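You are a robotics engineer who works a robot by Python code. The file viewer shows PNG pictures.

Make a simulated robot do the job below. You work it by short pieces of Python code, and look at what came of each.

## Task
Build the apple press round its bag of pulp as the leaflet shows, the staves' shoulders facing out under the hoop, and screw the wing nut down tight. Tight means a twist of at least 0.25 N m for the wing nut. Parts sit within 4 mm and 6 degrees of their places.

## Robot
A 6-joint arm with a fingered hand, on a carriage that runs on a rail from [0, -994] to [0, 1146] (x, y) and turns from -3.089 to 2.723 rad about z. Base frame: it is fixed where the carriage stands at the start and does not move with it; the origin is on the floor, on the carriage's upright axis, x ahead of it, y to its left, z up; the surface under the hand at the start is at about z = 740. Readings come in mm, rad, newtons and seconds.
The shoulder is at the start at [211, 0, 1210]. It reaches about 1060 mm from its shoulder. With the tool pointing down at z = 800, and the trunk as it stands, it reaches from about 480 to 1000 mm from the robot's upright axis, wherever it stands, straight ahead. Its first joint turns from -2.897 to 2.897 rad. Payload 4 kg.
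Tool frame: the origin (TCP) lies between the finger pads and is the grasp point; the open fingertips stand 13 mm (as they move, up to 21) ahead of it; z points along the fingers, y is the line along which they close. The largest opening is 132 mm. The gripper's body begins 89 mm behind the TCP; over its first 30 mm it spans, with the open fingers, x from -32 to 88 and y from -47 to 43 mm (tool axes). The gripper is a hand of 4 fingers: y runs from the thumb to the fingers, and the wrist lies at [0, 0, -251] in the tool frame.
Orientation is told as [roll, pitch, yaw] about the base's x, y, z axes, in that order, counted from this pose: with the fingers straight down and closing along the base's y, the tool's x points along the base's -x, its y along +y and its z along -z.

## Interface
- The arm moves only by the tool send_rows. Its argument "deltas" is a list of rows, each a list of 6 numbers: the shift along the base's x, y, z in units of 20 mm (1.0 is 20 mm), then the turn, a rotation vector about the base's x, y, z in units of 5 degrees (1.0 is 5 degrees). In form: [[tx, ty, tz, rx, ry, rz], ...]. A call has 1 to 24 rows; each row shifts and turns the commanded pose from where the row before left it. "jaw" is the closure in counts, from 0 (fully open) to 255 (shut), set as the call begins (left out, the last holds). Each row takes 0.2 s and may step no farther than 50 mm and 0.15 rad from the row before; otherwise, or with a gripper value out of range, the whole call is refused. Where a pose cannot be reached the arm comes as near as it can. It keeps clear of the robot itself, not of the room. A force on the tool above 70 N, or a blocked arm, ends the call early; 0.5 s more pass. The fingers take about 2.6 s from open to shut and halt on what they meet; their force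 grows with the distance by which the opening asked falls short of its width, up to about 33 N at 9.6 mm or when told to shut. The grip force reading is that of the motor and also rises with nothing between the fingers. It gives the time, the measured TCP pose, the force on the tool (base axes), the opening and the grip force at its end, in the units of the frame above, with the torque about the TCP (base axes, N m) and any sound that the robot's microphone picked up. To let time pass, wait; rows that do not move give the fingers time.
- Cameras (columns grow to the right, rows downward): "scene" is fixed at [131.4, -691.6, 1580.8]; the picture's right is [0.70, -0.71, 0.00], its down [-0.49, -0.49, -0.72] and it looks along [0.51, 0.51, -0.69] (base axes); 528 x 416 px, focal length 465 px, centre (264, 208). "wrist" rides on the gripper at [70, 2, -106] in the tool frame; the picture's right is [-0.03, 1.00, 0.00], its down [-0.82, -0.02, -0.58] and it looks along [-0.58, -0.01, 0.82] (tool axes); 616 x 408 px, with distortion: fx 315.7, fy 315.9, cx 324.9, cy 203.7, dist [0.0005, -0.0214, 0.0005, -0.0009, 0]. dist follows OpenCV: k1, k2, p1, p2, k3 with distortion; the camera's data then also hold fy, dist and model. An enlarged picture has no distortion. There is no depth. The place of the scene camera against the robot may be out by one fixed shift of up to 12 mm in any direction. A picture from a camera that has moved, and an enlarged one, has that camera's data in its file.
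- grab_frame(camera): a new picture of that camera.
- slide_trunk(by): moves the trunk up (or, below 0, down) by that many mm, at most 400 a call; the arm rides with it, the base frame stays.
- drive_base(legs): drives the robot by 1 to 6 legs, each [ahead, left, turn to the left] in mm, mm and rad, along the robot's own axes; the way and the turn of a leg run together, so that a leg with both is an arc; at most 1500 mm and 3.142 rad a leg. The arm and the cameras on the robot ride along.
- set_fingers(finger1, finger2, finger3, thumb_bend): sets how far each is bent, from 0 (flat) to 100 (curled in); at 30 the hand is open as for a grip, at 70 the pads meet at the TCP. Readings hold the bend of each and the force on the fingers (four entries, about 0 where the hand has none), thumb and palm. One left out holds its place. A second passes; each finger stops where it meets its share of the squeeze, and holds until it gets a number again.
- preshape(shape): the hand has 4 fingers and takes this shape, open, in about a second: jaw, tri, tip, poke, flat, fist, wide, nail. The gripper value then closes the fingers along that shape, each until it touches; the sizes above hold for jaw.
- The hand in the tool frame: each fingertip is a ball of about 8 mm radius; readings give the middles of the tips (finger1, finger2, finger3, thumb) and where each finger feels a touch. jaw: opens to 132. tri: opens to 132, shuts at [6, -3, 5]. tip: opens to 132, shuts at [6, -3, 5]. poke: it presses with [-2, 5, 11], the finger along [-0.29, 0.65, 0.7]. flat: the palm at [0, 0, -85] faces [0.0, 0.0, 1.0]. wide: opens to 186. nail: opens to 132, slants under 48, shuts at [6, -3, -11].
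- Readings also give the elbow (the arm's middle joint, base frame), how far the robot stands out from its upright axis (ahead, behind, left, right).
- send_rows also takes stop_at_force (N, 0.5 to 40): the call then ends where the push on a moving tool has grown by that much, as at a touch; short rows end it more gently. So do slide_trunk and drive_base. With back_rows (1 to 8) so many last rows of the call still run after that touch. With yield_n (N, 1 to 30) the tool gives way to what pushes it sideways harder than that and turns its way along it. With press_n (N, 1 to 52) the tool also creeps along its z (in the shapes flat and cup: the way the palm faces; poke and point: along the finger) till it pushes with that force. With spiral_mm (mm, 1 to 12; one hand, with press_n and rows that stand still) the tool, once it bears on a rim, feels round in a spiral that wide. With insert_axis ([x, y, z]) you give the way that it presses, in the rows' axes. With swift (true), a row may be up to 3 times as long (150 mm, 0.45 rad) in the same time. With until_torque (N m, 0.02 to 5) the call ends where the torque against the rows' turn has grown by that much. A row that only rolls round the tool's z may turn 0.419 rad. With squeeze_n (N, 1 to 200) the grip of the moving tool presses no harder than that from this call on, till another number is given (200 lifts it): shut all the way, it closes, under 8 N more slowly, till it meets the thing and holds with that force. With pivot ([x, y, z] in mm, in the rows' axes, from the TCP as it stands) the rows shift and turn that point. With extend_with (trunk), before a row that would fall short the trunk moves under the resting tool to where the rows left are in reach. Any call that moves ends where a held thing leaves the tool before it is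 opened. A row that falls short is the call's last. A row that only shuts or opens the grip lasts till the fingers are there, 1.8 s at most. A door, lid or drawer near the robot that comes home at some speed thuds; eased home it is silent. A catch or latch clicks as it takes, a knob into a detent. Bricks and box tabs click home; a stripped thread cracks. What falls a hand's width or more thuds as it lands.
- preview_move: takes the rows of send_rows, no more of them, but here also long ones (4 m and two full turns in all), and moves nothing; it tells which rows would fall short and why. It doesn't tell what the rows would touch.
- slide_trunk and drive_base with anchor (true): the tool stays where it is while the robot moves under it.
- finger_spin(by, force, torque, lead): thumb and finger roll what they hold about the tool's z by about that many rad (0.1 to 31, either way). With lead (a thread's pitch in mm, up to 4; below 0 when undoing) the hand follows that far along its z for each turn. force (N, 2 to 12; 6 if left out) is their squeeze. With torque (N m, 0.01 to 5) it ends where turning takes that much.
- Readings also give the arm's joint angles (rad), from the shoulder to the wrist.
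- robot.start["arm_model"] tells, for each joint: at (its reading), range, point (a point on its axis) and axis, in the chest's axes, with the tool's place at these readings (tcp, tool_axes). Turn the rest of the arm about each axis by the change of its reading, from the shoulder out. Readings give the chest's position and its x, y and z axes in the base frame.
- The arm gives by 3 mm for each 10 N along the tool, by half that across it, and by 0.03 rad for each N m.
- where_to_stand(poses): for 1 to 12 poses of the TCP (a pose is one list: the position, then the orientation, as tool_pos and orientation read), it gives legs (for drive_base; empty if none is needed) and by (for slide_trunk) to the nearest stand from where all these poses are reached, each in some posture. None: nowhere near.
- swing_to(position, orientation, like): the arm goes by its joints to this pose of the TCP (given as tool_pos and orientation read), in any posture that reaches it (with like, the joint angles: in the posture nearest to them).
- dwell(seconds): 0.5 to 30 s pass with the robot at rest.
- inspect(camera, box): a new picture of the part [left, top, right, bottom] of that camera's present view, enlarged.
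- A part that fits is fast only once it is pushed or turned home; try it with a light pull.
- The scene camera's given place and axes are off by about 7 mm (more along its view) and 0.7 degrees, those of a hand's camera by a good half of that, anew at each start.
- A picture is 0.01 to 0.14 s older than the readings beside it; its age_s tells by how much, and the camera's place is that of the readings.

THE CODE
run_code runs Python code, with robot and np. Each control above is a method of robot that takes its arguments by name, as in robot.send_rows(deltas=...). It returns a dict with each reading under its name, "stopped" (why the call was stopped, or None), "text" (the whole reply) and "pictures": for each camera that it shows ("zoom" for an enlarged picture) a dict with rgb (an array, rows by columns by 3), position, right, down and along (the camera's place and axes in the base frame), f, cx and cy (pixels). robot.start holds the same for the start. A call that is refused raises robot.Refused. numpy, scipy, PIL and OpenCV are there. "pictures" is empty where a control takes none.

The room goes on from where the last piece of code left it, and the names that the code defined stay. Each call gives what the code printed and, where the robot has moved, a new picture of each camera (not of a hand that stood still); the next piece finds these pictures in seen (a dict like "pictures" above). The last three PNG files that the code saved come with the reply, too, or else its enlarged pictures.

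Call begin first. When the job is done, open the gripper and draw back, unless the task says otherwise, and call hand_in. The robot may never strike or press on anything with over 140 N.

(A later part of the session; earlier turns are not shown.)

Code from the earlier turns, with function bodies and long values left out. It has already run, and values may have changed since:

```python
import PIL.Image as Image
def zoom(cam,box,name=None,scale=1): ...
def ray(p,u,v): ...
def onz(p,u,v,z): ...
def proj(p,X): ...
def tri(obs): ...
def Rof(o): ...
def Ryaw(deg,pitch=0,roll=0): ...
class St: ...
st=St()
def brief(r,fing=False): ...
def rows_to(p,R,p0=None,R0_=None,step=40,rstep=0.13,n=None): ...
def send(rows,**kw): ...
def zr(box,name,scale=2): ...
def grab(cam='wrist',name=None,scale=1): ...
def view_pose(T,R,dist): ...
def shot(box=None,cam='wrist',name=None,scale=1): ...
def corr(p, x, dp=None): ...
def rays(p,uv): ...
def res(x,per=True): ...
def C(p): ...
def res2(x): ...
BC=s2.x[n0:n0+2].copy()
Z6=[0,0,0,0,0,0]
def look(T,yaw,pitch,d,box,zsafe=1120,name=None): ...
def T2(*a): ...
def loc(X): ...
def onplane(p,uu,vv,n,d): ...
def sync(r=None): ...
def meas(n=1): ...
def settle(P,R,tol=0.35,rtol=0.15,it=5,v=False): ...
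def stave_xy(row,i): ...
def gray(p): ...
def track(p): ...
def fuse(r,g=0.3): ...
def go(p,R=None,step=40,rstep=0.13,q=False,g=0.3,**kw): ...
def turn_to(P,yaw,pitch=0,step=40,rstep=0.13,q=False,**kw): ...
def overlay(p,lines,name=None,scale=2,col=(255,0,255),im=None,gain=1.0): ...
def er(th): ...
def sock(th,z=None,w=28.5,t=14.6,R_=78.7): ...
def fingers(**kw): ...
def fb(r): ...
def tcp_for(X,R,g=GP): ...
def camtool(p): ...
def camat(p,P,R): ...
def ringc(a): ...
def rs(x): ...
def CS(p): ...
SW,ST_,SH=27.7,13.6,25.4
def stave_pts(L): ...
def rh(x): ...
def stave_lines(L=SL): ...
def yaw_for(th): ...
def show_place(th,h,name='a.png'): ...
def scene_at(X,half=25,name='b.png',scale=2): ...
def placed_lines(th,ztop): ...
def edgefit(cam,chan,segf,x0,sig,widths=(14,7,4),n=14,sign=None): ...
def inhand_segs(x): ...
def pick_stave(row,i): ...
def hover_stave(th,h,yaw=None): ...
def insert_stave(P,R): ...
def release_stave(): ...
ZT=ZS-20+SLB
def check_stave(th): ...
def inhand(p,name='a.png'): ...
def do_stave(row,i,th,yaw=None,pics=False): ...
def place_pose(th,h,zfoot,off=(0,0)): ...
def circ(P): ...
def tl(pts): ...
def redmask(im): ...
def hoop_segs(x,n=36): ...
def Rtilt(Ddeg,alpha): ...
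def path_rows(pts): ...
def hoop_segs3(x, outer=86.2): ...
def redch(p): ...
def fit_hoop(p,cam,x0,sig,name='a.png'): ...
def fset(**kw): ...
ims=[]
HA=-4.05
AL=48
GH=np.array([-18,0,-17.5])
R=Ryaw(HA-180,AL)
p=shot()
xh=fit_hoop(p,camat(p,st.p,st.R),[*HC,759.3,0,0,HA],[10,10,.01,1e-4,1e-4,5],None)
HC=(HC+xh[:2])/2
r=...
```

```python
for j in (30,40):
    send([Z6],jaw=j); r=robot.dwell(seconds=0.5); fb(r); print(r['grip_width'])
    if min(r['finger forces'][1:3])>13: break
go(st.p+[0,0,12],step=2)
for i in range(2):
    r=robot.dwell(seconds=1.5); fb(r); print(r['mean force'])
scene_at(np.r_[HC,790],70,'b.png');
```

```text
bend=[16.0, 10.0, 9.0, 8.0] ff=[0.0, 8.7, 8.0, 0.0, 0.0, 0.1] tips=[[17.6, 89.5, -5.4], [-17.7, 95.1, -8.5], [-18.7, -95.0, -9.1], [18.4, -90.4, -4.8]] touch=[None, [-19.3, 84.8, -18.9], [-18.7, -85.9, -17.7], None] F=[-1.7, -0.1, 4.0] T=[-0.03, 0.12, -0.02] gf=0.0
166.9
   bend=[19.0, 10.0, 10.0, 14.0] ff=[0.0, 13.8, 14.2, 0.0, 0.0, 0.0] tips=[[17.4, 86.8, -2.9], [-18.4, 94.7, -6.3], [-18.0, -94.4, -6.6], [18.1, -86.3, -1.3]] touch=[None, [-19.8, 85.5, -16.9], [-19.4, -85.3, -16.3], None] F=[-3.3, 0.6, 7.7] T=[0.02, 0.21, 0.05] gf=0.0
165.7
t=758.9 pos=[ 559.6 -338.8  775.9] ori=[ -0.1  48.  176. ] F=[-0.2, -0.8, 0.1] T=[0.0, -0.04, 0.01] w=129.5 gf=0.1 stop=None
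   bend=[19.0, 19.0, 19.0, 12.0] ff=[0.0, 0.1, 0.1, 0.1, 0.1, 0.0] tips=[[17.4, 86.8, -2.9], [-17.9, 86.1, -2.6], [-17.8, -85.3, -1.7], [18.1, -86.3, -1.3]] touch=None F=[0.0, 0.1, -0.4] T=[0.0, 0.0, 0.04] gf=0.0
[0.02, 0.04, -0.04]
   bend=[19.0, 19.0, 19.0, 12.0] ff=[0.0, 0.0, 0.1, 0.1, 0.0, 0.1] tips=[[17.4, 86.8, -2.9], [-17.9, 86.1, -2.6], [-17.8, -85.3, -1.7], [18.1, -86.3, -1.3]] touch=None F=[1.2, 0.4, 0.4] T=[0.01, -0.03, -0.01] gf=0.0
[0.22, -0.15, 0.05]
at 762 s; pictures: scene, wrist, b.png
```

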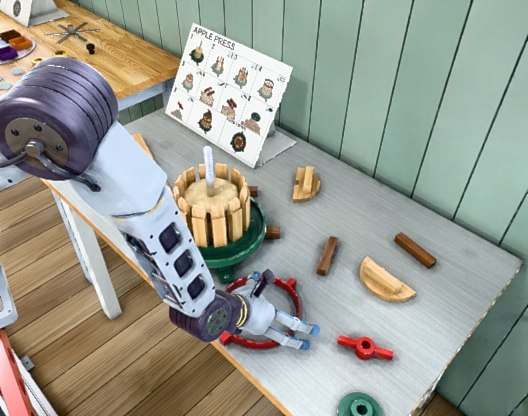

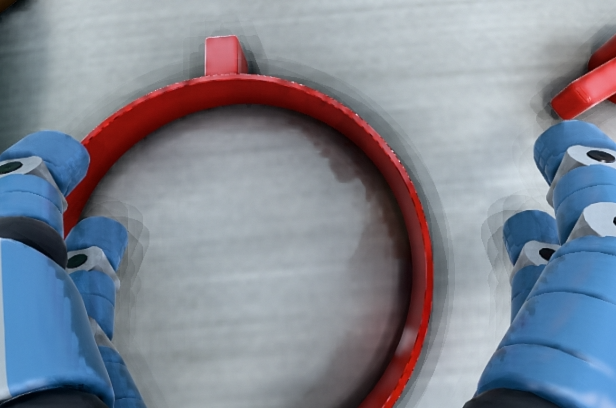

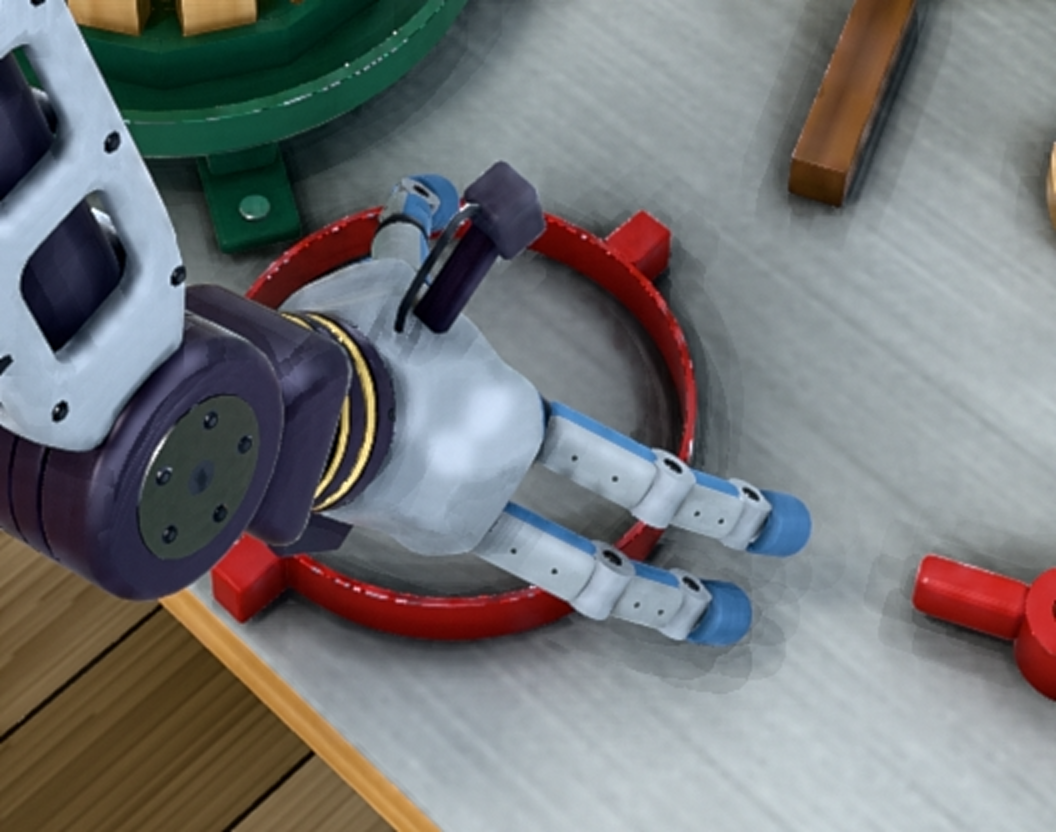

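```python
go(st.p+[0,0,40],step=8); go(st.p+[-20,-20,90],step=20)
p=shot([100,100,490,400]); xh=fit_hoop(p,C(p),[*(HC+[0,35]),759.3,0,0,HA],[20,20,.01,1e-4,1e-4,8],None); xh=fit_hoop(p,C(p),xh,[20,20,.01,1e-4,1e-4,8],None); xh=fit_hoop(p,C(p),xh,[20,20,.01,1e-4,1e-4,8])
```

```text
t=763.3 pos=[ 559.7 -339.8  814.2] ori=[ -0.2  48.1 175.7] F=[0.3, -0.2, 0.2] T=[0.0, 0.0, 0.03] w=157.4 gf=0.0 stop=None
t=764.7 pos=[ 539.2 -358.2  906.2] ori=[ -0.2  48.  175.7] F=[0.9, 0.7, -0.3] T=[0.04, 0.03, 0.0] w=157.4 gf=0.1 stop=None
hoop [ 537.1 -298.5  759.3] [ 0. -0.] -0.5 (105, 0.6, 0.63)
hoop [ 537.2 -298.5  759.3] [ 0. -0.] -0.4 (105, 0.68, 0.66)
hoop [ 537.2 -298.5  759.3] [ 0. -0.] -0.4 (106, 0.69, 0.65)
at 765 s; pictures: scene, wrist, a.png
```

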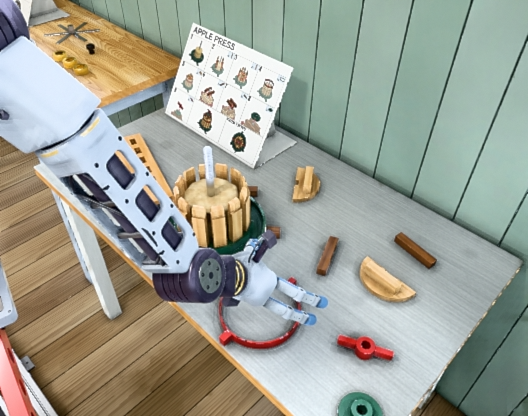

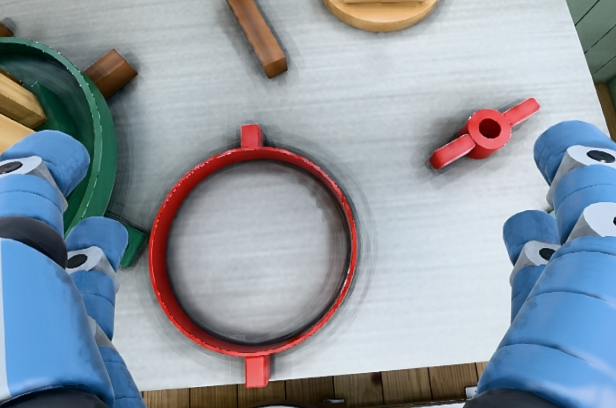

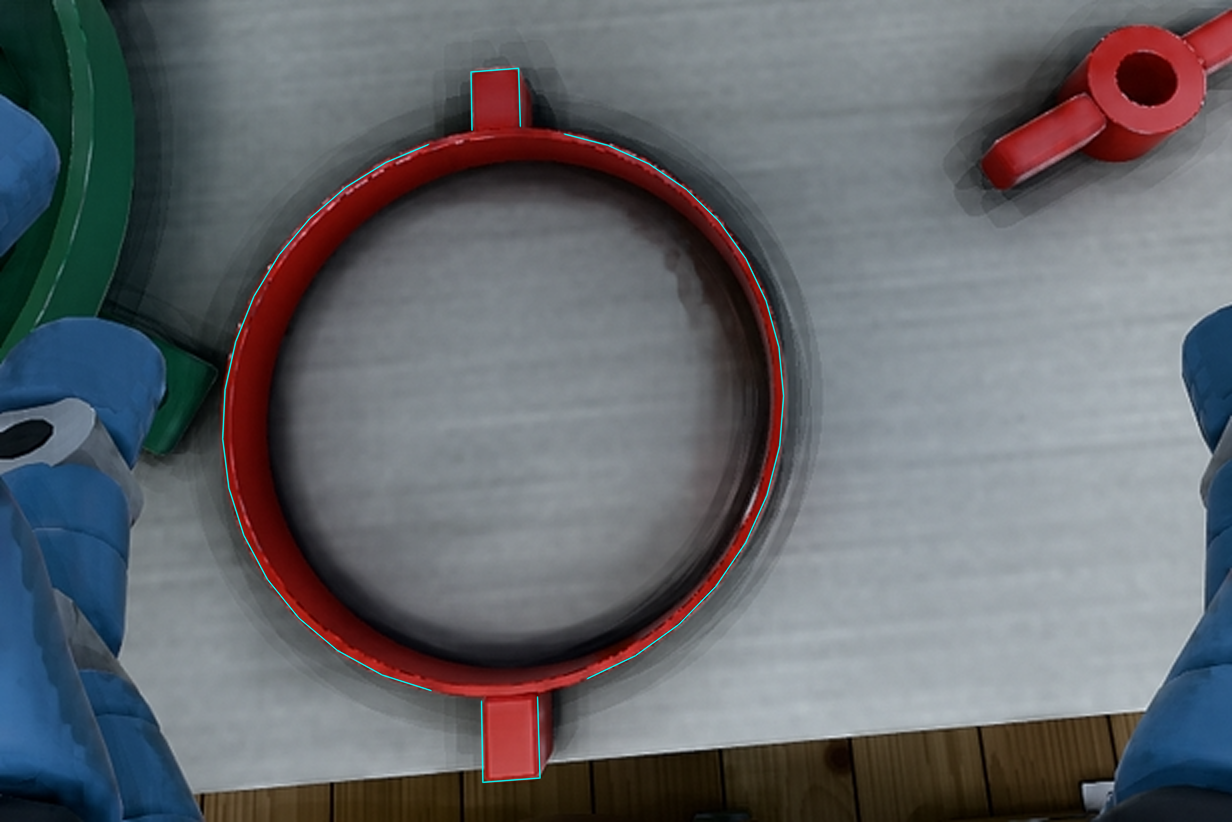

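```python
HC=xh[:2].copy(); HA=xh[5]
go([540,-360,1030],q=True); go([540,-360,1030],Ryaw(st.yaw,0),rstep=0.1,q=True)
robot.preshape(shape='jaw')
turn_to([470,-450,960],0,0,q=True)
send([Z6],jaw=215); 
go([470,-450,790],q=True); r=go([470,-450,750],step=2,stop_at_force=5); fb(r)
go(st.p-[0,0,1.5],g=0); r=robot.dwell(seconds=0.8); print(r['mean force'])
for k in range(4):
    send([[0.1,0,0,0,0,0]]*2); r=robot.dwell(seconds=0.8); print(r['mean force'],r['finger forces'],r['fingertips'][:2])
go(st.p+[0,0,40],step=8)
```

```text
t=784.4 pos=[ 470.6 -449.4  755.3] ori=[0.1 0.  0.1] F=[0.1, -0.2, 0.7] T=[0.03, 0.0, -0.02] w=22.0 gf=0.0 stop=stopped in row 20: the force on the tool changed by as much as was asked; the commanded pose now lies on the row's line, as far along as the tool got
   bend=[64.0, 64.0, 64.0, 63.0] ff=[0.0, 1.2, 0.0, 0.1, 0.1, 0.0] tips=[[17.7, 19.2, 5.3], [-17.7, 19.7, 5.8], [-18.3, -18.7, 4.9], [18.8, -17.9, 5.2]] touch=[None, [-18.5, 17.4, 13.8], None, None] F=[0.1, -0.2, 0.7] T=[0.03, 0.0, -0.02] gf=0.0
t=784.9 pos=[ 470.6 -449.4  755.1] ori=[ 0.1 -0.1  0.1] F=[-0.9, 0.2, 3.9] T=[0.07, -0.05, 0.04] w=22.1 gf=0.1 stop=None
[-0.73, 1.08, 4.78]
[-1.73, 0.18, 4.25] [0.7, 1.9, 2.2, 0.1, 0.1, 0.1] [[18.0, 17.7, 4.7], [-18.0, 18.3, 5.5]]
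[-1.83, 0.36, 5.61] [5.2, 1.0, 0.0, 0.0, 0.0, 0.0] [[17.7, 18.8, 5.0], [-17.4, 19.4, 5.0]]
[-1.65, 0.42, 5.03] [1.5, 3.9, 0.0, 0.0, 0.0, 0.0] [[18.3, 18.2, 5.7], [-18.1, 18.3, 5.3]]
[-1.3, -0.01, 5.56] [3.2, 2.5, 0.0, 0.0, 0.1, 0.1] [[18.0, 18.9, 5.7], [-18.1, 18.3, 5.3]]
t=793.6 pos=[ 487.  -446.9  793.3] ori=[0.  0.  0.1] F=[-0.9, -0.3, 0.6] T=[0.0, 0.03, 0.01] w=21.5 gf=0.0 stop=None
at 794 s; pictures: scene, wrist
```

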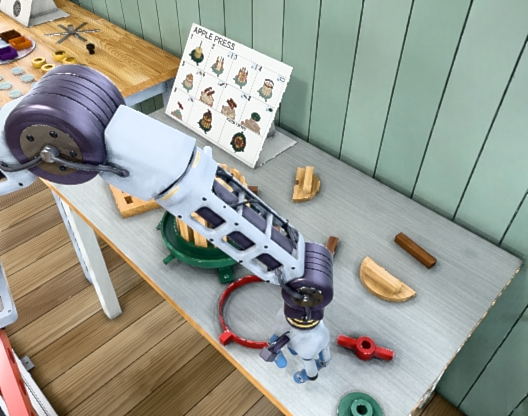

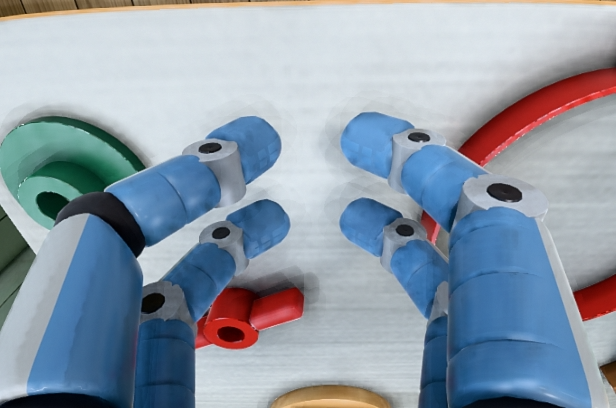

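```python
go([st.p[0],st.p[1],830],q=True)
R=Ryaw(HA); st.yaw=HA; TH=np.r_[HC,0]-er(HA)*(99+18)
go([TH[0],TH[1],830],R,q=True); fingers(finger1=50,thumb_bend=50,finger2=61,finger3=61)
go([TH[0],TH[1],785],step=10,q=True)
p=shot(); xh=fit_hoop(p,camat(p,st.p,st.R),[*HC,759.3,0,0,HA],[10,10,.01,1e-4,1e-4,5])
assert np.linalg.norm(xh[:2]-HC)<4
TH=np.r_[xh[:2],0]-er(HA)*(99+18)
r=go([TH[0],TH[1],760],step=3,stop_at_force=3); assert not r['stopped']
send([Z6],squeeze_n=18); fset(finger2=78,finger3=78)
r=robot.dwell(seconds=0.8); print(r['mean force'])
for k in range(4):
    send([[0,0,-0.07,0,0,0]]); r=robot.dwell(seconds=0.8); print(r['tool_pos'],r['mean force'],r['finger forces'],r['fingertips'][1:3],r.get('touch'))
```

```text
hoop [ 541.6 -301.2  759.3] [-0. -0.] -0.8 (65, 0.78, 0.63)
Traceback (most recent call last):
  File "code71", line 7, in <module>
    assert np.linalg.norm(xh[:2]-HC)<4
           ^^^^^^^^^^^^^^^^^^^^^^^^^^^
AssertionError
at 798 s; pictures: scene, wrist, a.png
```

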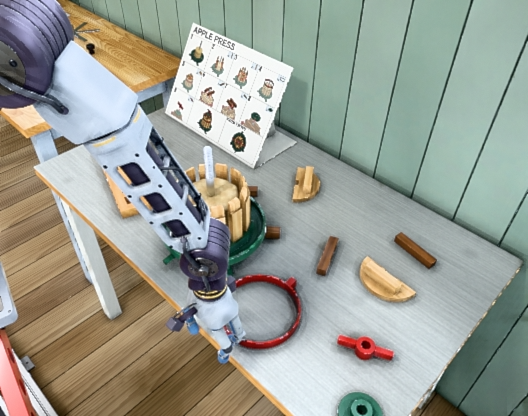

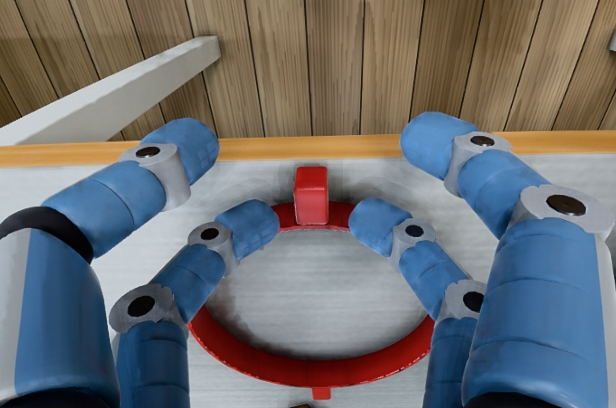

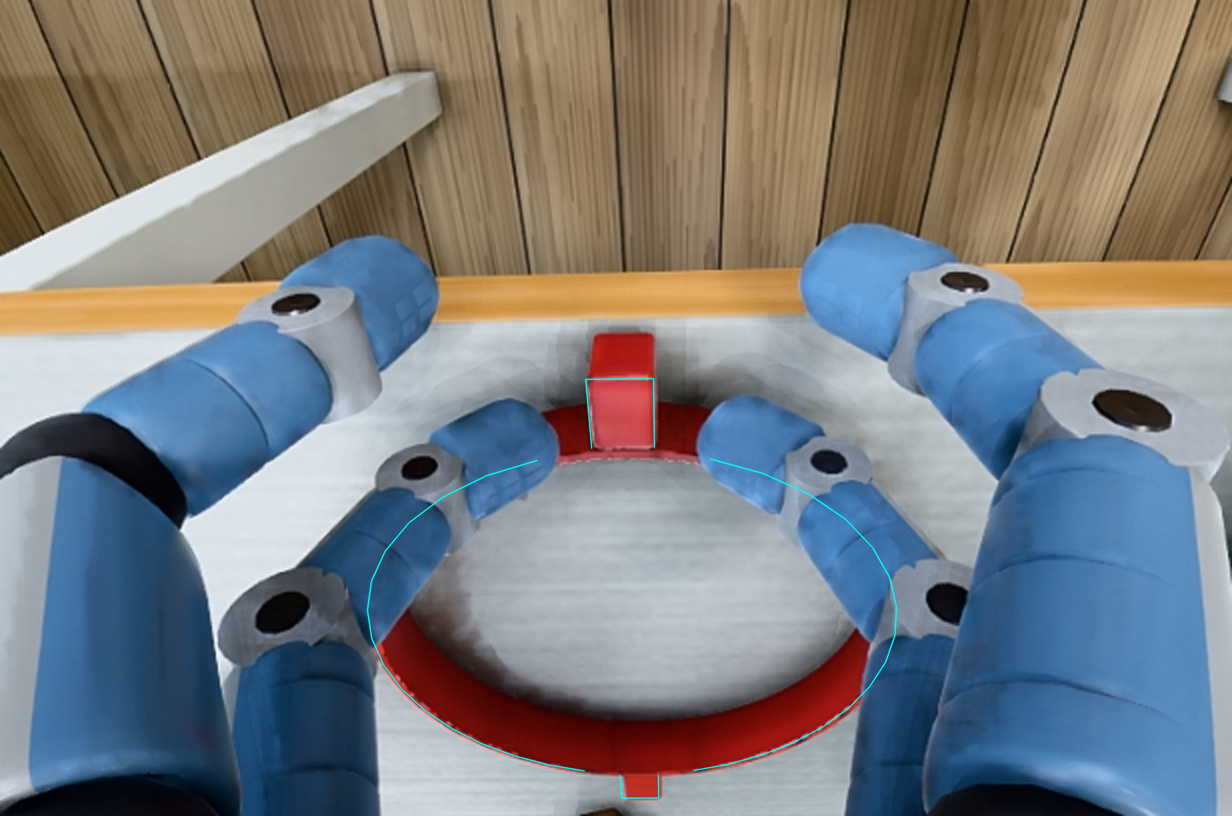

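```python
print(st.p,p['tp'],camat(p,st.p,st.R)['position'],C(p)['position'])
x2=fit_hoop(p,C(p),[*HC,759.3,0,0,HA],[10,10,.01,1e-4,1e-4,5],None)
x3=fit_hoop(p,C(p),[*HC,759.3,0,0,HA],[10,10,5,1e-4,1e-4,5],None)
TH=np.r_[xh[:2],0]-er(HA)*(99+18)
go([TH[0],TH[1],775],step=5,g=0)
r=go([TH[0],TH[1],760],step=3,stop_at_force=3,g=0); assert not r['stopped']
send([Z6],squeeze_n=18); fset(finger2=78,finger3=78)
r=robot.dwell(seconds=0.8); print(r['mean force'])
for k in range(4):
    send([[0,0,-0.07,0,0,0]]); r=robot.dwell(seconds=0.8); print(r['tool_pos'],r['mean force'],r['finger forces'],r['fingertips'][1:3],r.get('touch'))
```

```text
[ 420.  -297.2  784.7] [ 419.2 -296.1  784.2] [ 353.3 -290.   884.7] [ 353.1 -289.9  884.2]
hoop [ 541.  -301.5  759.3] [-0. -0.] -0.8 (66, 0.77, 0.61)
hoop [ 539.9 -301.2  760. ] [-0.  0.] -0.7 (63, 0.58, 0.63)
t=799.3 pos=[ 424.5 -299.8  774. ] ori=[-0.1 -0.1 -0.4] F=[-0.5, 0.1, 0.3] T=[-0.01, 0.0, 0.01] w=66.6 gf=0.0 stop=None
t=801.0 pos=[ 424.8 -300.8  759.6] ori=[-0.2 -0.2 -0.4] F=[-0.7, 0.9, -0.2] T=[-0.03, -0.04, 0.01] w=66.6 gf=0.1 stop=None
   bend=[50.0, 67.0, 68.0, 50.0] ff=[0.1, 5.5, 5.1, 0.1, 0.0, 0.1] tips=[[18.1, 39.6, 4.9], [-17.7, 14.1, 4.0], [-18.0, -12.7, 3.3], [17.8, -40.9, 4.6]] touch=[None, [-17.2, 9.1, 3.9], [-18.1, -8.0, 3.0], None] F=[0.3, -0.2, 0.4] T=[-0.01, -0.01, 0.02] gf=5.3
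[-0.1, 0.21, -0.12]
[423.7, -299.3, 757.8] [-0.28, 0.72, 1.85] [0.1, 6.4, 6.0, 0.0, 0.0, 0.0] [[-17.3, 14.1, 3.6], [-18.0, -12.7, 3.3]] [None, [-18.2, 8.9, 3.7], [-18.2, -7.2, 3.1], None]
[424.2, -300.8, 758.2] [-0.66, 0.43, 4.53] [0.1, 7.1, 6.6, 0.0, 0.0, 0.1] [[-17.3, 14.1, 3.6], [-18.0, -12.7, 3.3]] [None, [-18.2, 8.4, 3.7], [-18.7, -7.1, 3.5], None]
[424.4, -299.6, 757.0] [-0.58, 0.82, 5.23] [0.0, 7.2, 6.8, 0.1, 0.0, 0.0] [[-17.3, 14.1, 3.6], [-18.0, -12.7, 3.3]] [None, [-18.7, 9.1, 3.4], [-18.0, -7.3, 3.7], None]
[424.3, -299.5, 756.2] [-0.74, 0.79, 5.25] [0.0, 7.3, 6.6, 0.0, 0.1, 0.0] [[-17.3, 14.1, 3.6], [-18.0, -12.7, 3.3]] [None, [-18.2, 8.6, 3.2], [-18.6, -6.9, 3.2], None]
at 808 s; pictures: scene, wrist
```

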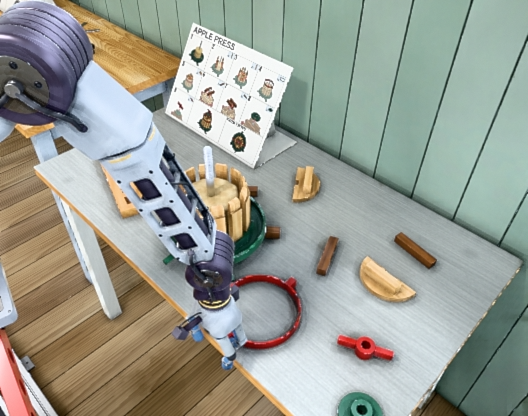

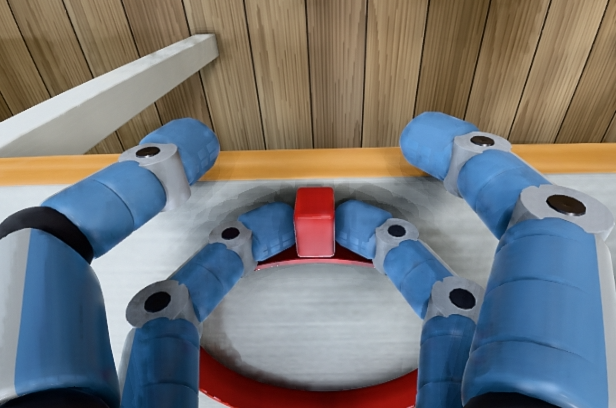

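```python
fset(finger2=61,finger3=61)
HC=xh[:2].copy()-[1,0]; HA=-0.7; HZ=760.
go([st.p[0],st.p[1],800],step=8,q=True); go([470,-320,950],q=True)
turn_to([520,-320,1000],HA-180,0,q=True)
fingers(finger1=30,thumb_bend=30)
R=Ryaw(HA-180,45); GP=np.array([-18,0,3.5])
LUG=np.r_[HC,752.]-er(HA)*97
r=robot.preview_move(deltas=path_rows([(tcp_for(LUG+[0,0,150],R,GP),R),(tcp_for(LUG,R,GP),R)])); print(r['text'])
go(tcp_for(LUG+[0,0,150],R,GP),R,rstep=0.1,step=25); print(st.last['joint angles'])
go(tcp_for(LUG+[0,0,80],R,GP),R,step=20,q=True); go(tcp_for(LUG+[0,0,30],R,GP),R,step=10,stop_at_force=3); print(st.last['joint angles'])
p=shot([130,0,500,400]); xh=fit_hoop(p,camat(p,st.p,st.R),[*HC,HZ,0,0,HA],[10,10,.01,1e-4,1e-4,5]); fit_hoop(p,C(p),[*HC,HZ,0,0,HA],[10,10,.01,1e-4,1e-4,5],None)
```

```text
bend=[50.0, 61.0, 61.0, 50.0] ff=[0.0, 0.0, 0.0, 0.0, 0.0, 0.1] tips=[[18.1, 39.6, 4.9], [-17.9, 22.9, 5.0], [-18.5, -23.0, 5.0], [17.8, -40.9, 4.6]] touch=None F=[0.5, -0.4, -0.5] T=[0.02, 0.01, 0.01] gf=0.1
every row is in reach
fingertips at the last pose, as now bent (base frame): [[472.0, -358.0, 773.0], [445.0, -323.0, 749.0], [446.0, -277.0, 749.0], [474.0, -241.0, 773.0]]
t=822.1 pos=[ 454.9 -301.   915.4] ori=[  0.   44.9 179.1] F=[0.7, -1.0, 0.4] T=[0.03, 0.01, 0.02] w=137.9 gf=0.0 stop=None
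[2.391, 0.553, 0.0, 2.229, 1.721, 0.658, -1.056]
t=825.6 pos=[ 454.5 -299.4  797.2] ori=[ -0.1  44.9 179.2] F=[0.4, -0.4, -0.3] T=[-0.01, -0.02, 0.0] w=137.9 gf=0.0 stop=None
[2.391, 0.838, 0.0, 2.185, 1.998, 0.728, -1.415]
hoop [ 540.1 -299.7  760. ] [0. 0.] 0.0 (65, 0.62, 0.75)
hoop [ 538.9 -300.5  760. ] [-0.  0.] -0.2 (67, 0.42, 0.88)
at 826 s; pictures: scene, wrist, a.png
```

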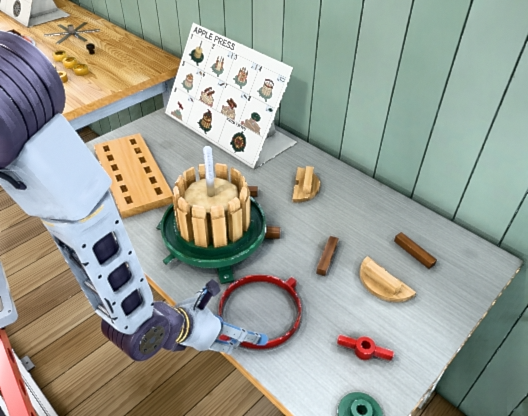

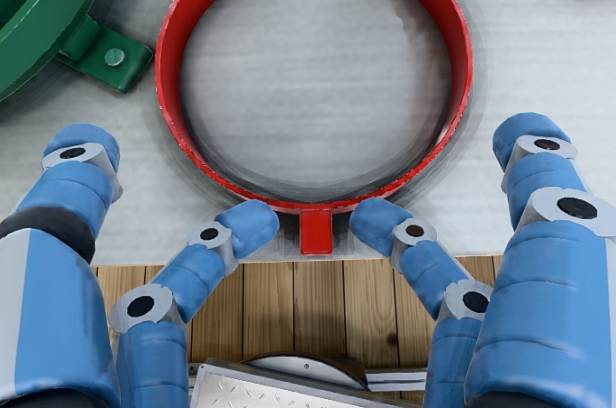

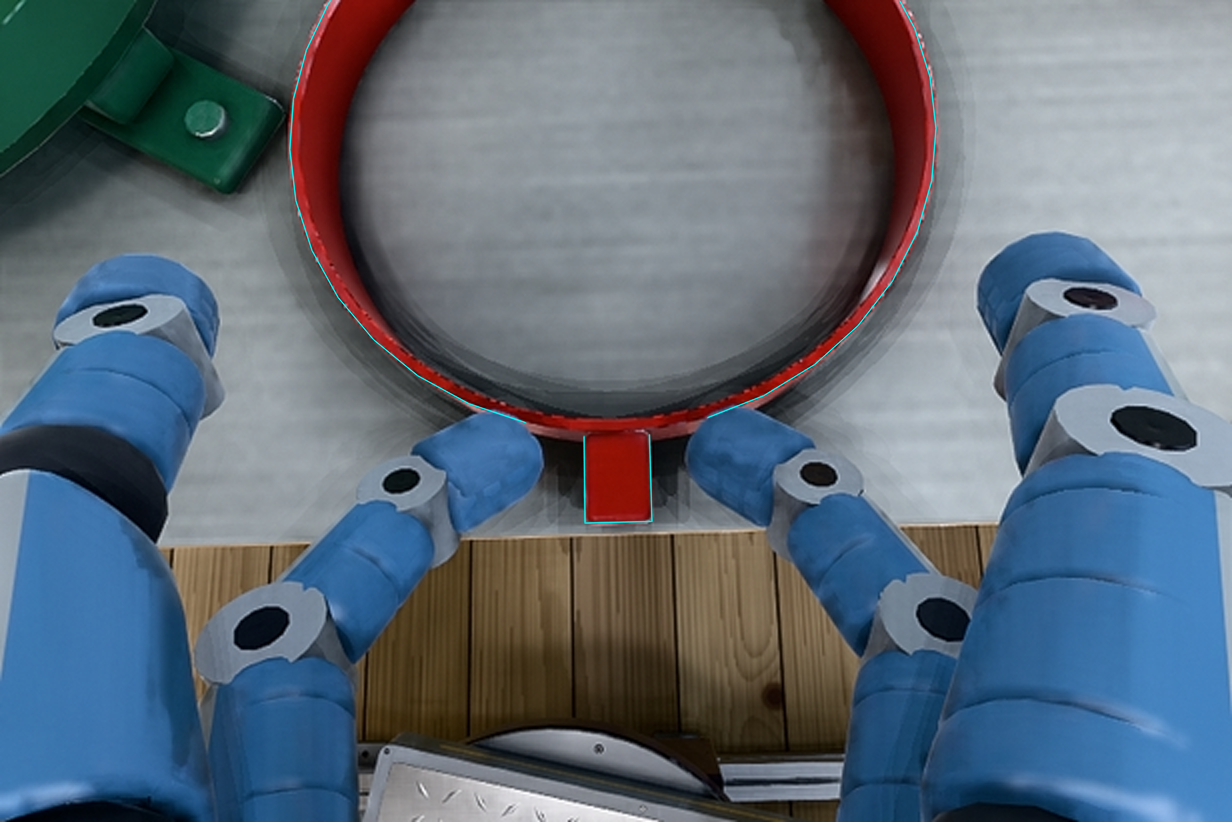

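```python
HC=xh[:2].copy(); HA=-0.1; R=Ryaw(HA-180,45); st.yaw=HA-180
LUG=np.r_[HC,752.]-er(HA)*97.5
r=go(tcp_for(LUG,R,GP),R,step=3,stop_at_force=2.5,g=0); assert not r['stopped']
send([Z6],squeeze_n=48); fset(finger2=65,finger3=65); fset(finger2=85,finger3=85); r=robot.dwell(seconds=1); fb(r); print(r['mean force'])
HG=shot([130,0,500,400])
def hoop_pinch_pose(phi,yaw,X): 
    R=Ryaw(yaw,45-phi); return tcp_for(X,R,GP),R
def arc_pinch(phi,uv=(97.5,12.),ds=0):
    f=np.radians(phi); s_=-83.+ds; z=ZT-SH+min(10,3*np.tan(min(f,1.4)))
    du,dv=uv[0]+83,uv[1]
    s_+=du*np.cos(f)-dv*np.sin(f); z+=du*np.sin(f)+dv*np.cos(f)
    return np.array([BC[0],BC[1]-s_,z])
pts=[hoop_pinch_pose(30,-180,[455,-315,855]),hoop_pinch_pose(60,-180,[480,-320,925]),hoop_pinch_pose(89,-180,[520,-320,950]),hoop_pinch_pose(89,-180,[520,-320,1240]),hoop_pinch_pose(89,-135,[570,-120,1240]),hoop_pinch_pose(89,-90,[617,70,1240]),hoop_pinch_pose(89,-90,[617,70,1075])]+[hoop_pinch_pose(f,-90,arc_pinch(f)) for f in (89,70,50,30,10,0)]
print(robot.preview_move(deltas=path_rows(pts))['text'])
```

```text
t=828.7 pos=[ 453.3 -301.5  767.3] ori=[ -0.1  44.8 179.7] F=[0.2, 0.2, 1.1] T=[0.02, 0.02, -0.03] w=137.9 gf=0.2 stop=None
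   bend=[29.0, 65.0, 65.0, 31.0] ff=[0.0, 0.1, 0.0, 0.0, 0.1, 0.0] tips=[[18.1, 75.3, 5.0], [-18.0, 15.8, 5.2], [-17.9, -16.0, 4.7], [18.9, -76.5, 4.4]] touch=None F=[0.0, 0.4, 0.3] T=[0.01, 0.0, 0.0] gf=0.1
   bend=[29.0, 67.0, 67.0, 31.0] ff=[0.1, 9.4, 9.6, 0.0, 0.1, 0.0] tips=[[18.1, 75.3, 5.0], [-18.1, 12.6, 5.3], [-18.1, -13.1, 3.9], [18.9, -76.5, 4.4]] touch=[None, [-18.0, 8.0, 4.4], [-17.7, -7.5, 4.1], None] F=[0.2, 1.2, -0.4] T=[-0.01, -0.01, 0.01] gf=9.7
   bend=[29.0, 67.0, 67.0, 31.0] ff=[0.0, 9.2, 9.5, 0.0, 0.1, 0.0] tips=[[18.1, 75.3, 5.0], [-18.1, 12.6, 5.3], [-18.1, -13.1, 3.9], [18.9, -76.5, 4.4]] touch=[None, [-18.0, 8.1, 4.6], [-17.9, -8.0, 4.1], None] F=[0.5, 0.9, -0.5] T=[-0.03, 0.01, 0.02] gf=9.2
[0.56, 0.17, -0.01]
would fall short: row 4, 5 (row 4: joint 5 at its end (1 is at the shoulder); short by 168.0 mm and 0.0 rad; another posture of the arm reaches the last pose; with extend_with the robot looks for a place from which the rows are in reach)
fingertips at the last pose, as now bent (base frame): [[692.0, -135.0, 920.0], [630.0, -160.0, 895.0], [604.0, -161.0, 896.0], [540.0, -135.0, 921.0]]
at 833 s; pictures: scene, wrist, 853_zoom.png
```

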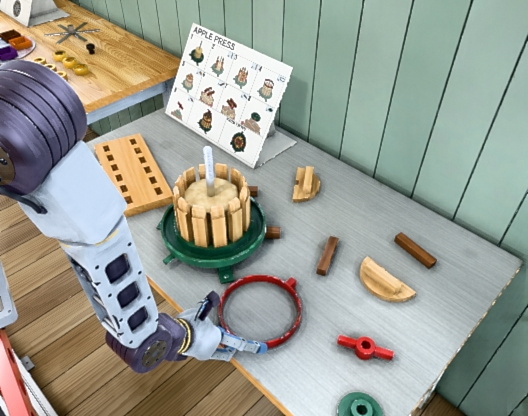

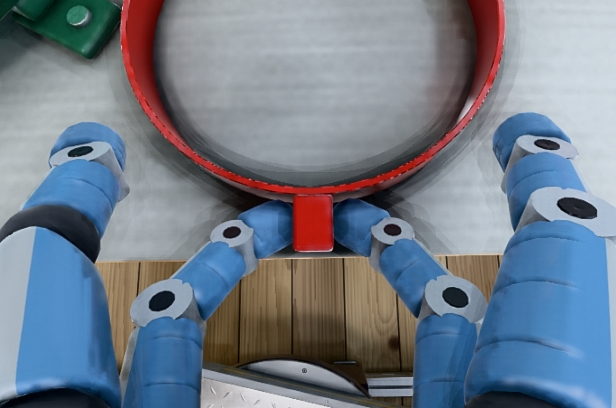

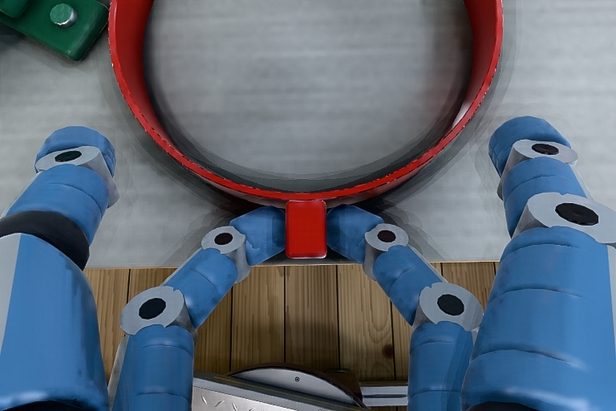

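```python
send([Z6],squeeze_n=200); fset(finger2=95,finger3=95); r=robot.dwell(seconds=1); fb(r); print(r['mean force'])
pts=[hoop_pinch_pose(30,-180,[455,-315,855]),hoop_pinch_pose(60,-180,[470,-320,925]),hoop_pinch_pose(89,-180,[480,-320,950]),hoop_pinch_pose(89,-180,[465,-320,1080]),hoop_pinch_pose(89,-180,[465,-100,1080]),hoop_pinch_pose(89,-180,[465,130,1080]),hoop_pinch_pose(89,-135,[520,150,1080]),hoop_pinch_pose(89,-90,[617,110,1080])]+[hoop_pinch_pose(f,-90,arc_pinch(f)) for f in (89,70,50,30,10,0)]
print(robot.preview_move(deltas=path_rows(pts))['text'])
```

```text
bend=[29.0, 67.0, 67.0, 31.0] ff=[0.0, 9.3, 9.5, 0.1, 0.1, 0.1] tips=[[18.1, 75.3, 5.0], [-18.1, 12.6, 5.3], [-18.1, -13.1, 3.9], [18.9, -76.5, 4.4]] touch=[None, [-18.0, 7.6, 5.2], [-17.8, -8.4, 4.0], None] F=[1.3, 0.4, 0.0] T=[0.01, -0.02, 0.0] gf=9.1
   bend=[29.0, 67.0, 67.0, 31.0] ff=[0.0, 9.3, 9.5, 0.0, 0.1, 0.0] tips=[[18.1, 75.3, 5.0], [-18.1, 12.6, 5.3], [-18.1, -13.1, 3.9], [18.9, -76.5, 4.4]] touch=[None, [-17.3, 8.2, 5.2], [-17.2, -8.1, 3.7], None] F=[1.3, -0.5, -0.6] T=[0.02, -0.04, 0.0] gf=9.0
[0.86, 0.12, -0.05]
every row is in reach
fingertips at the last pose, as now bent (base frame): [[692.0, -135.0, 920.0], [630.0, -160.0, 895.0], [604.0, -161.0, 896.0], [540.0, -135.0, 921.0]]
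at 836 s; pictures: scene, wrist
```

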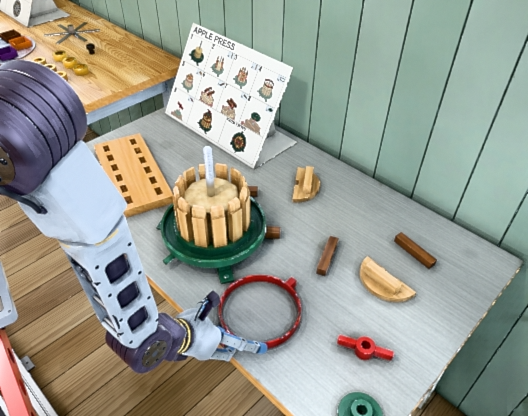

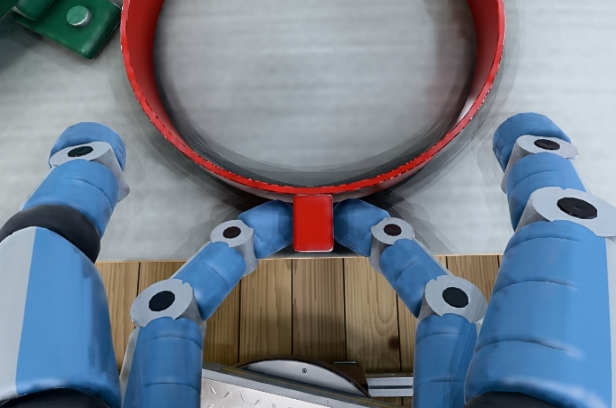

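```python
fset(finger1=60,thumb_bend=60)
r=send([Z6],jaw=255,squeeze_n=20); r=robot.dwell(seconds=1); fb(r); print(r['mean force'])
fset(finger1=35,thumb_bend=35); r=robot.dwell(seconds=1); fb(r); print(r['mean force'])
```

```text
bend=[52.0, 67.0, 67.0, 61.0] ff=[0.0, 9.4, 9.5, 0.1, 0.1, 0.0] tips=[[17.6, 36.6, 10.1], [-18.1, 12.6, 5.3], [-18.1, -13.1, 3.9], [17.9, -24.1, 6.3]] touch=[None, [-18.6, 7.5, 4.7], [-18.4, -7.5, 4.3], None] F=[1.0, 0.1, -0.2] T=[0.02, 0.01, 0.0] gf=9.8
   bend=[72.0, 68.0, 67.0, 70.0] ff=[0.0, 17.5, 17.2, 0.1, 0.0, 0.0] tips=[[17.8, 3.9, 4.6], [-17.3, 12.2, 4.8], [-17.5, -13.2, 4.7], [18.2, -6.2, 4.5]] touch=[None, [-18.5, 8.2, 5.0], [-17.7, -8.0, 4.0], None] F=[1.1, 0.5, -1.7] T=[-0.01, -0.02, 0.0] gf=19.4
[0.59, 0.07, -1.72]
   bend=[50.0, 67.0, 67.0, 38.0] ff=[0.1, 8.6, 8.5, 0.0, 0.0, 0.0] tips=[[18.5, 39.2, 10.0], [-18.8, 12.2, 4.8], [-17.8, -13.6, 4.1], [17.5, -64.4, 6.6]] touch=[None, [-17.1, 8.5, 5.0], [-17.9, -7.9, 5.3], None] F=[0.3, 1.2, -0.1] T=[0.02, -0.01, -0.01] gf=9.2
   bend=[50.0, 67.0, 67.0, 38.0] ff=[0.0, 8.5, 8.4, 0.0, 0.0, 0.1] tips=[[18.5, 39.2, 10.0], [-18.8, 12.2, 4.8], [-17.8, -13.6, 4.1], [17.5, -64.4, 6.6]] touch=[None, [-17.6, 8.2, 5.4], [-17.7, -8.4, 5.1], None] F=[-0.1, 0.8, -0.7] T=[0.0, -0.02, 0.02] gf=8.4
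[-0.21, -0.04, -0.24]
at 843 s; pictures: scene, wrist
```

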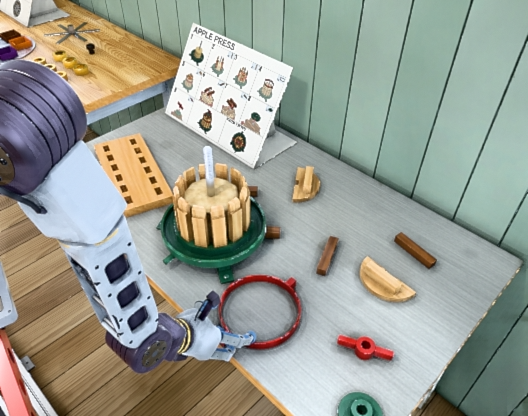

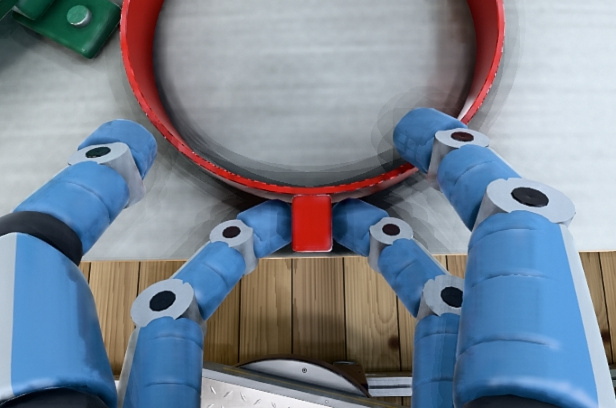

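```python
r=send([Z6],jaw=195); r=robot.dwell(seconds=0.6); fb(r)
LEAN=68
def hoop_pinch_pose(phi,yaw,X): 
    R=Ryaw(yaw,LEAN-phi); return tcp_for(X,R,GP),R
GP=np.array([-18,0,4.5])
go(st.p+[0,0,30],step=6,q=True)
P,R=hoop_pinch_pose(0,HA-180,LUG+[0,0,30])
print(robot.preview_move(deltas=path_rows([(P,R),(P-[0,0,30],R)]))['text'])
go(P,R,rstep=0.06); print(st.last['joint angles'])
pts=[hoop_pinch_pose(0,-180,LUG),hoop_pinch_pose(30,-180,[455,-315,855]),hoop_pinch_pose(60,-180,[470,-320,925]),hoop_pinch_pose(89,-180,[480,-320,950]),hoop_pinch_pose(89,-180,[465,-320,1080]),hoop_pinch_pose(89,-180,[465,-100,1080]),hoop_pinch_pose(89,-180,[465,130,1080]),hoop_pinch_pose(89,-135,[520,150,1080]),hoop_pinch_pose(89,-90,[617,110,1080])]+[hoop_pinch_pose(f,-90,arc_pinch(f)) for f in (89,70,50,30,10,0)]
print(robot.preview_move(deltas=path_rows(pts))['text'])
p=shot([130,0,500,400]); xh=fit_hoop(p,camat(p,st.p,st.R),[*HC,HZ,0,0,HA],[10,10,.01,1e-4,1e-4,5]); fit_hoop(p,C(p),[*HC,HZ,0,0,HA],[10,10,.01,1e-4,1e-4,5],None)
```

```text
bend=[61.0, 61.0, 61.0, 60.0] ff=[0.0, 0.0, 0.1, 0.0, 0.1, 0.0] tips=[[17.7, 23.6, 4.6], [-17.7, 23.4, 5.5], [-17.8, -24.6, 4.9], [18.0, -23.1, 5.2]] touch=None F=[0.2, -0.4, -0.3] T=[0.0, 0.01, 0.01] gf=0.1
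every row is in reach
fingertips at the last pose, as now bent (base frame): [[456.0, -324.0, 785.0], [443.0, -324.0, 752.0], [443.0, -276.0, 752.0], [456.0, -277.0, 785.0]]
t=848.8 pos=[ 444.  -300.4  800.8] ori=[   0.2   68.2 -179.6] F=[-0.3, -0.7, 0.3] T=[0.0, -0.02, 0.01] w=31.4 gf=0.1 stop=None
[2.536, 1.038, 0.0, 2.169, 1.974, 1.215, -1.639]
every row is in reach
fingertips at the last pose, as now bent (base frame): [[641.0, -148.0, 929.0], [641.0, -161.0, 896.0], [593.0, -161.0, 896.0], [594.0, -148.0, 929.0]]
hoop [ 542.5 -299.1  760. ] [0. 0.] -0.4 (78, 0.6, 0.71)
hoop [ 537.6 -299.4  760. ] [0. 0.] -0.4 (80, 0.27, 0.8)
at 849 s; pictures: scene, wrist, a.png
```

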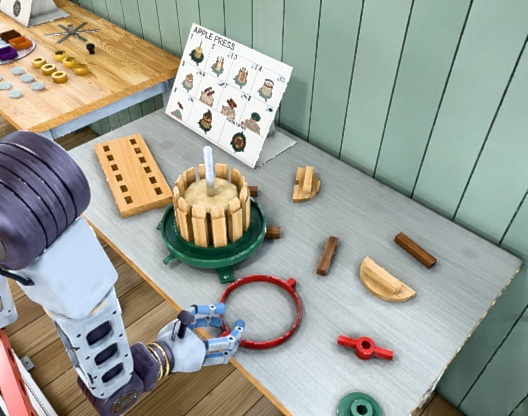

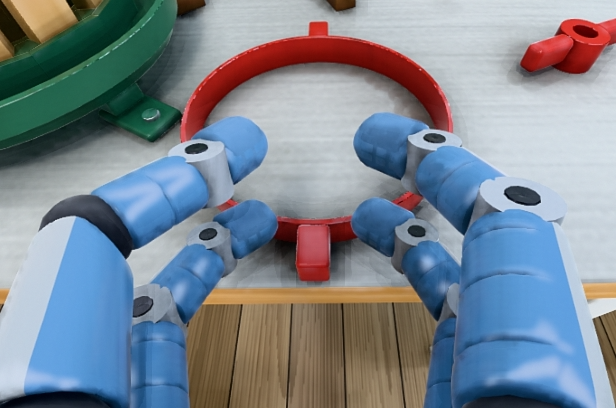

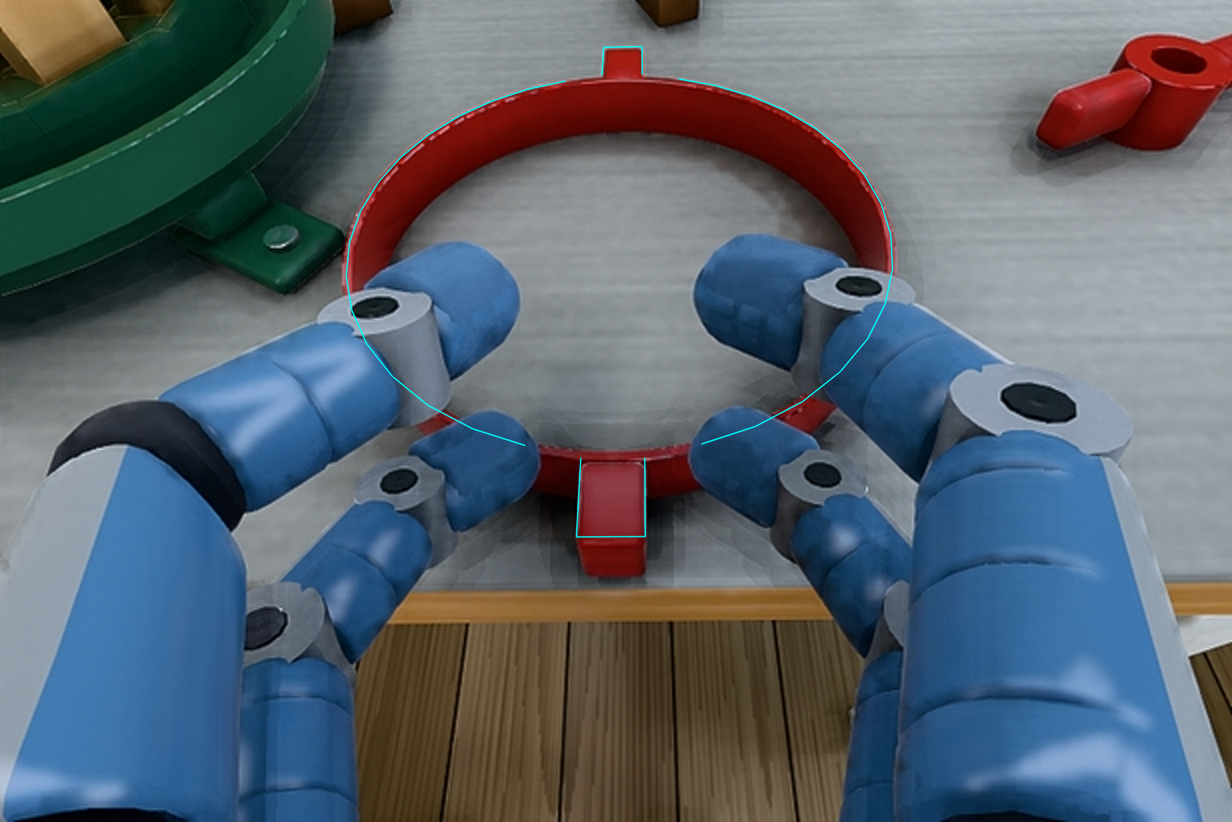

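```python
print(st.p,p['tp'],camat(p,st.p,st.R)['position'],C(p)['position'])
xh=fit_hoop(p,camat(p,st.p,st.R),[*HC,HZ,0,0,HA],[10,10,5,.003,.003,5],None); xb=fit_hoop(p,C(p),[*HC,HZ,0,0,HA],[10,10,5,.003,.003,5],None)
LUG=xh[:3]-er(xh[5])*97.5-[0,0,8]; print(LUG)
P,R=hoop_pinch_pose(0,xh[5]-180,LUG)
r=go(P,R,step=3,stop_at_force=2.5,g=0); assert not r['stopped']
r=send([Z6],jaw=255,squeeze_n=22); r=robot.dwell(seconds=1.5); fb(r); print(r['mean force'])
HG=shot([130,0,500,400]); xg=fit_hoop(HG,camat(HG,st.p,st.R),xh,[10,10,5,.02,.02,5]); print('pinch in hoop: u,v',-(st.p+st.R@GP-xg[:3])@er(xg[5]),(st.p+st.R@GP-xg[:3])[2]+20)
```

```text
[ 444.8 -299.8  800.5] [ 444.  -300.4  801. ] [ 376.9 -306.5  899.7] [ 375.4 -306.7  898.4]
hoop [ 542.2 -299.4  760.9] [0.3 0.8] -0.2 (81, 0.31, 0.79)
hoop [ 540.6 -299.8  759.4] [0.2 0.8] -0.1 (83, 0.35, 0.81)
[ 444.7 -299.   752.9]
t=851.6 pos=[ 449.  -298.9  771.7] ori=[   0.2   68.2 -179.6] F=[0.6, -0.4, 0.8] T=[0.04, 0.0, 0.01] w=31.4 gf=0.1 stop=None
   bend=[71.0, 66.0, 70.0, 71.0] ff=[0.1, 18.8, 19.7, 0.0, 0.1, 0.1] tips=[[16.9, 5.8, 4.0], [-17.8, 15.9, 4.0], [-18.2, -10.5, 4.2], [18.2, -4.4, 4.2]] touch=[None, [-18.5, 10.8, 3.6], [-17.5, -4.5, 3.2], None] F=[-1.0, 0.7, -0.9] T=[0.01, 0.01, 0.03] gf=21.9
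[0.07, 0.12, -0.34]
hoop [ 539.5 -301.4  760.2] [0.2 0.1] 0.4 (80, 0.26, 0.91)
pinch in hoop: u,v 94.68993627607986 12.689715810689222
at 856 s; pictures: scene, wrist, a.png
```

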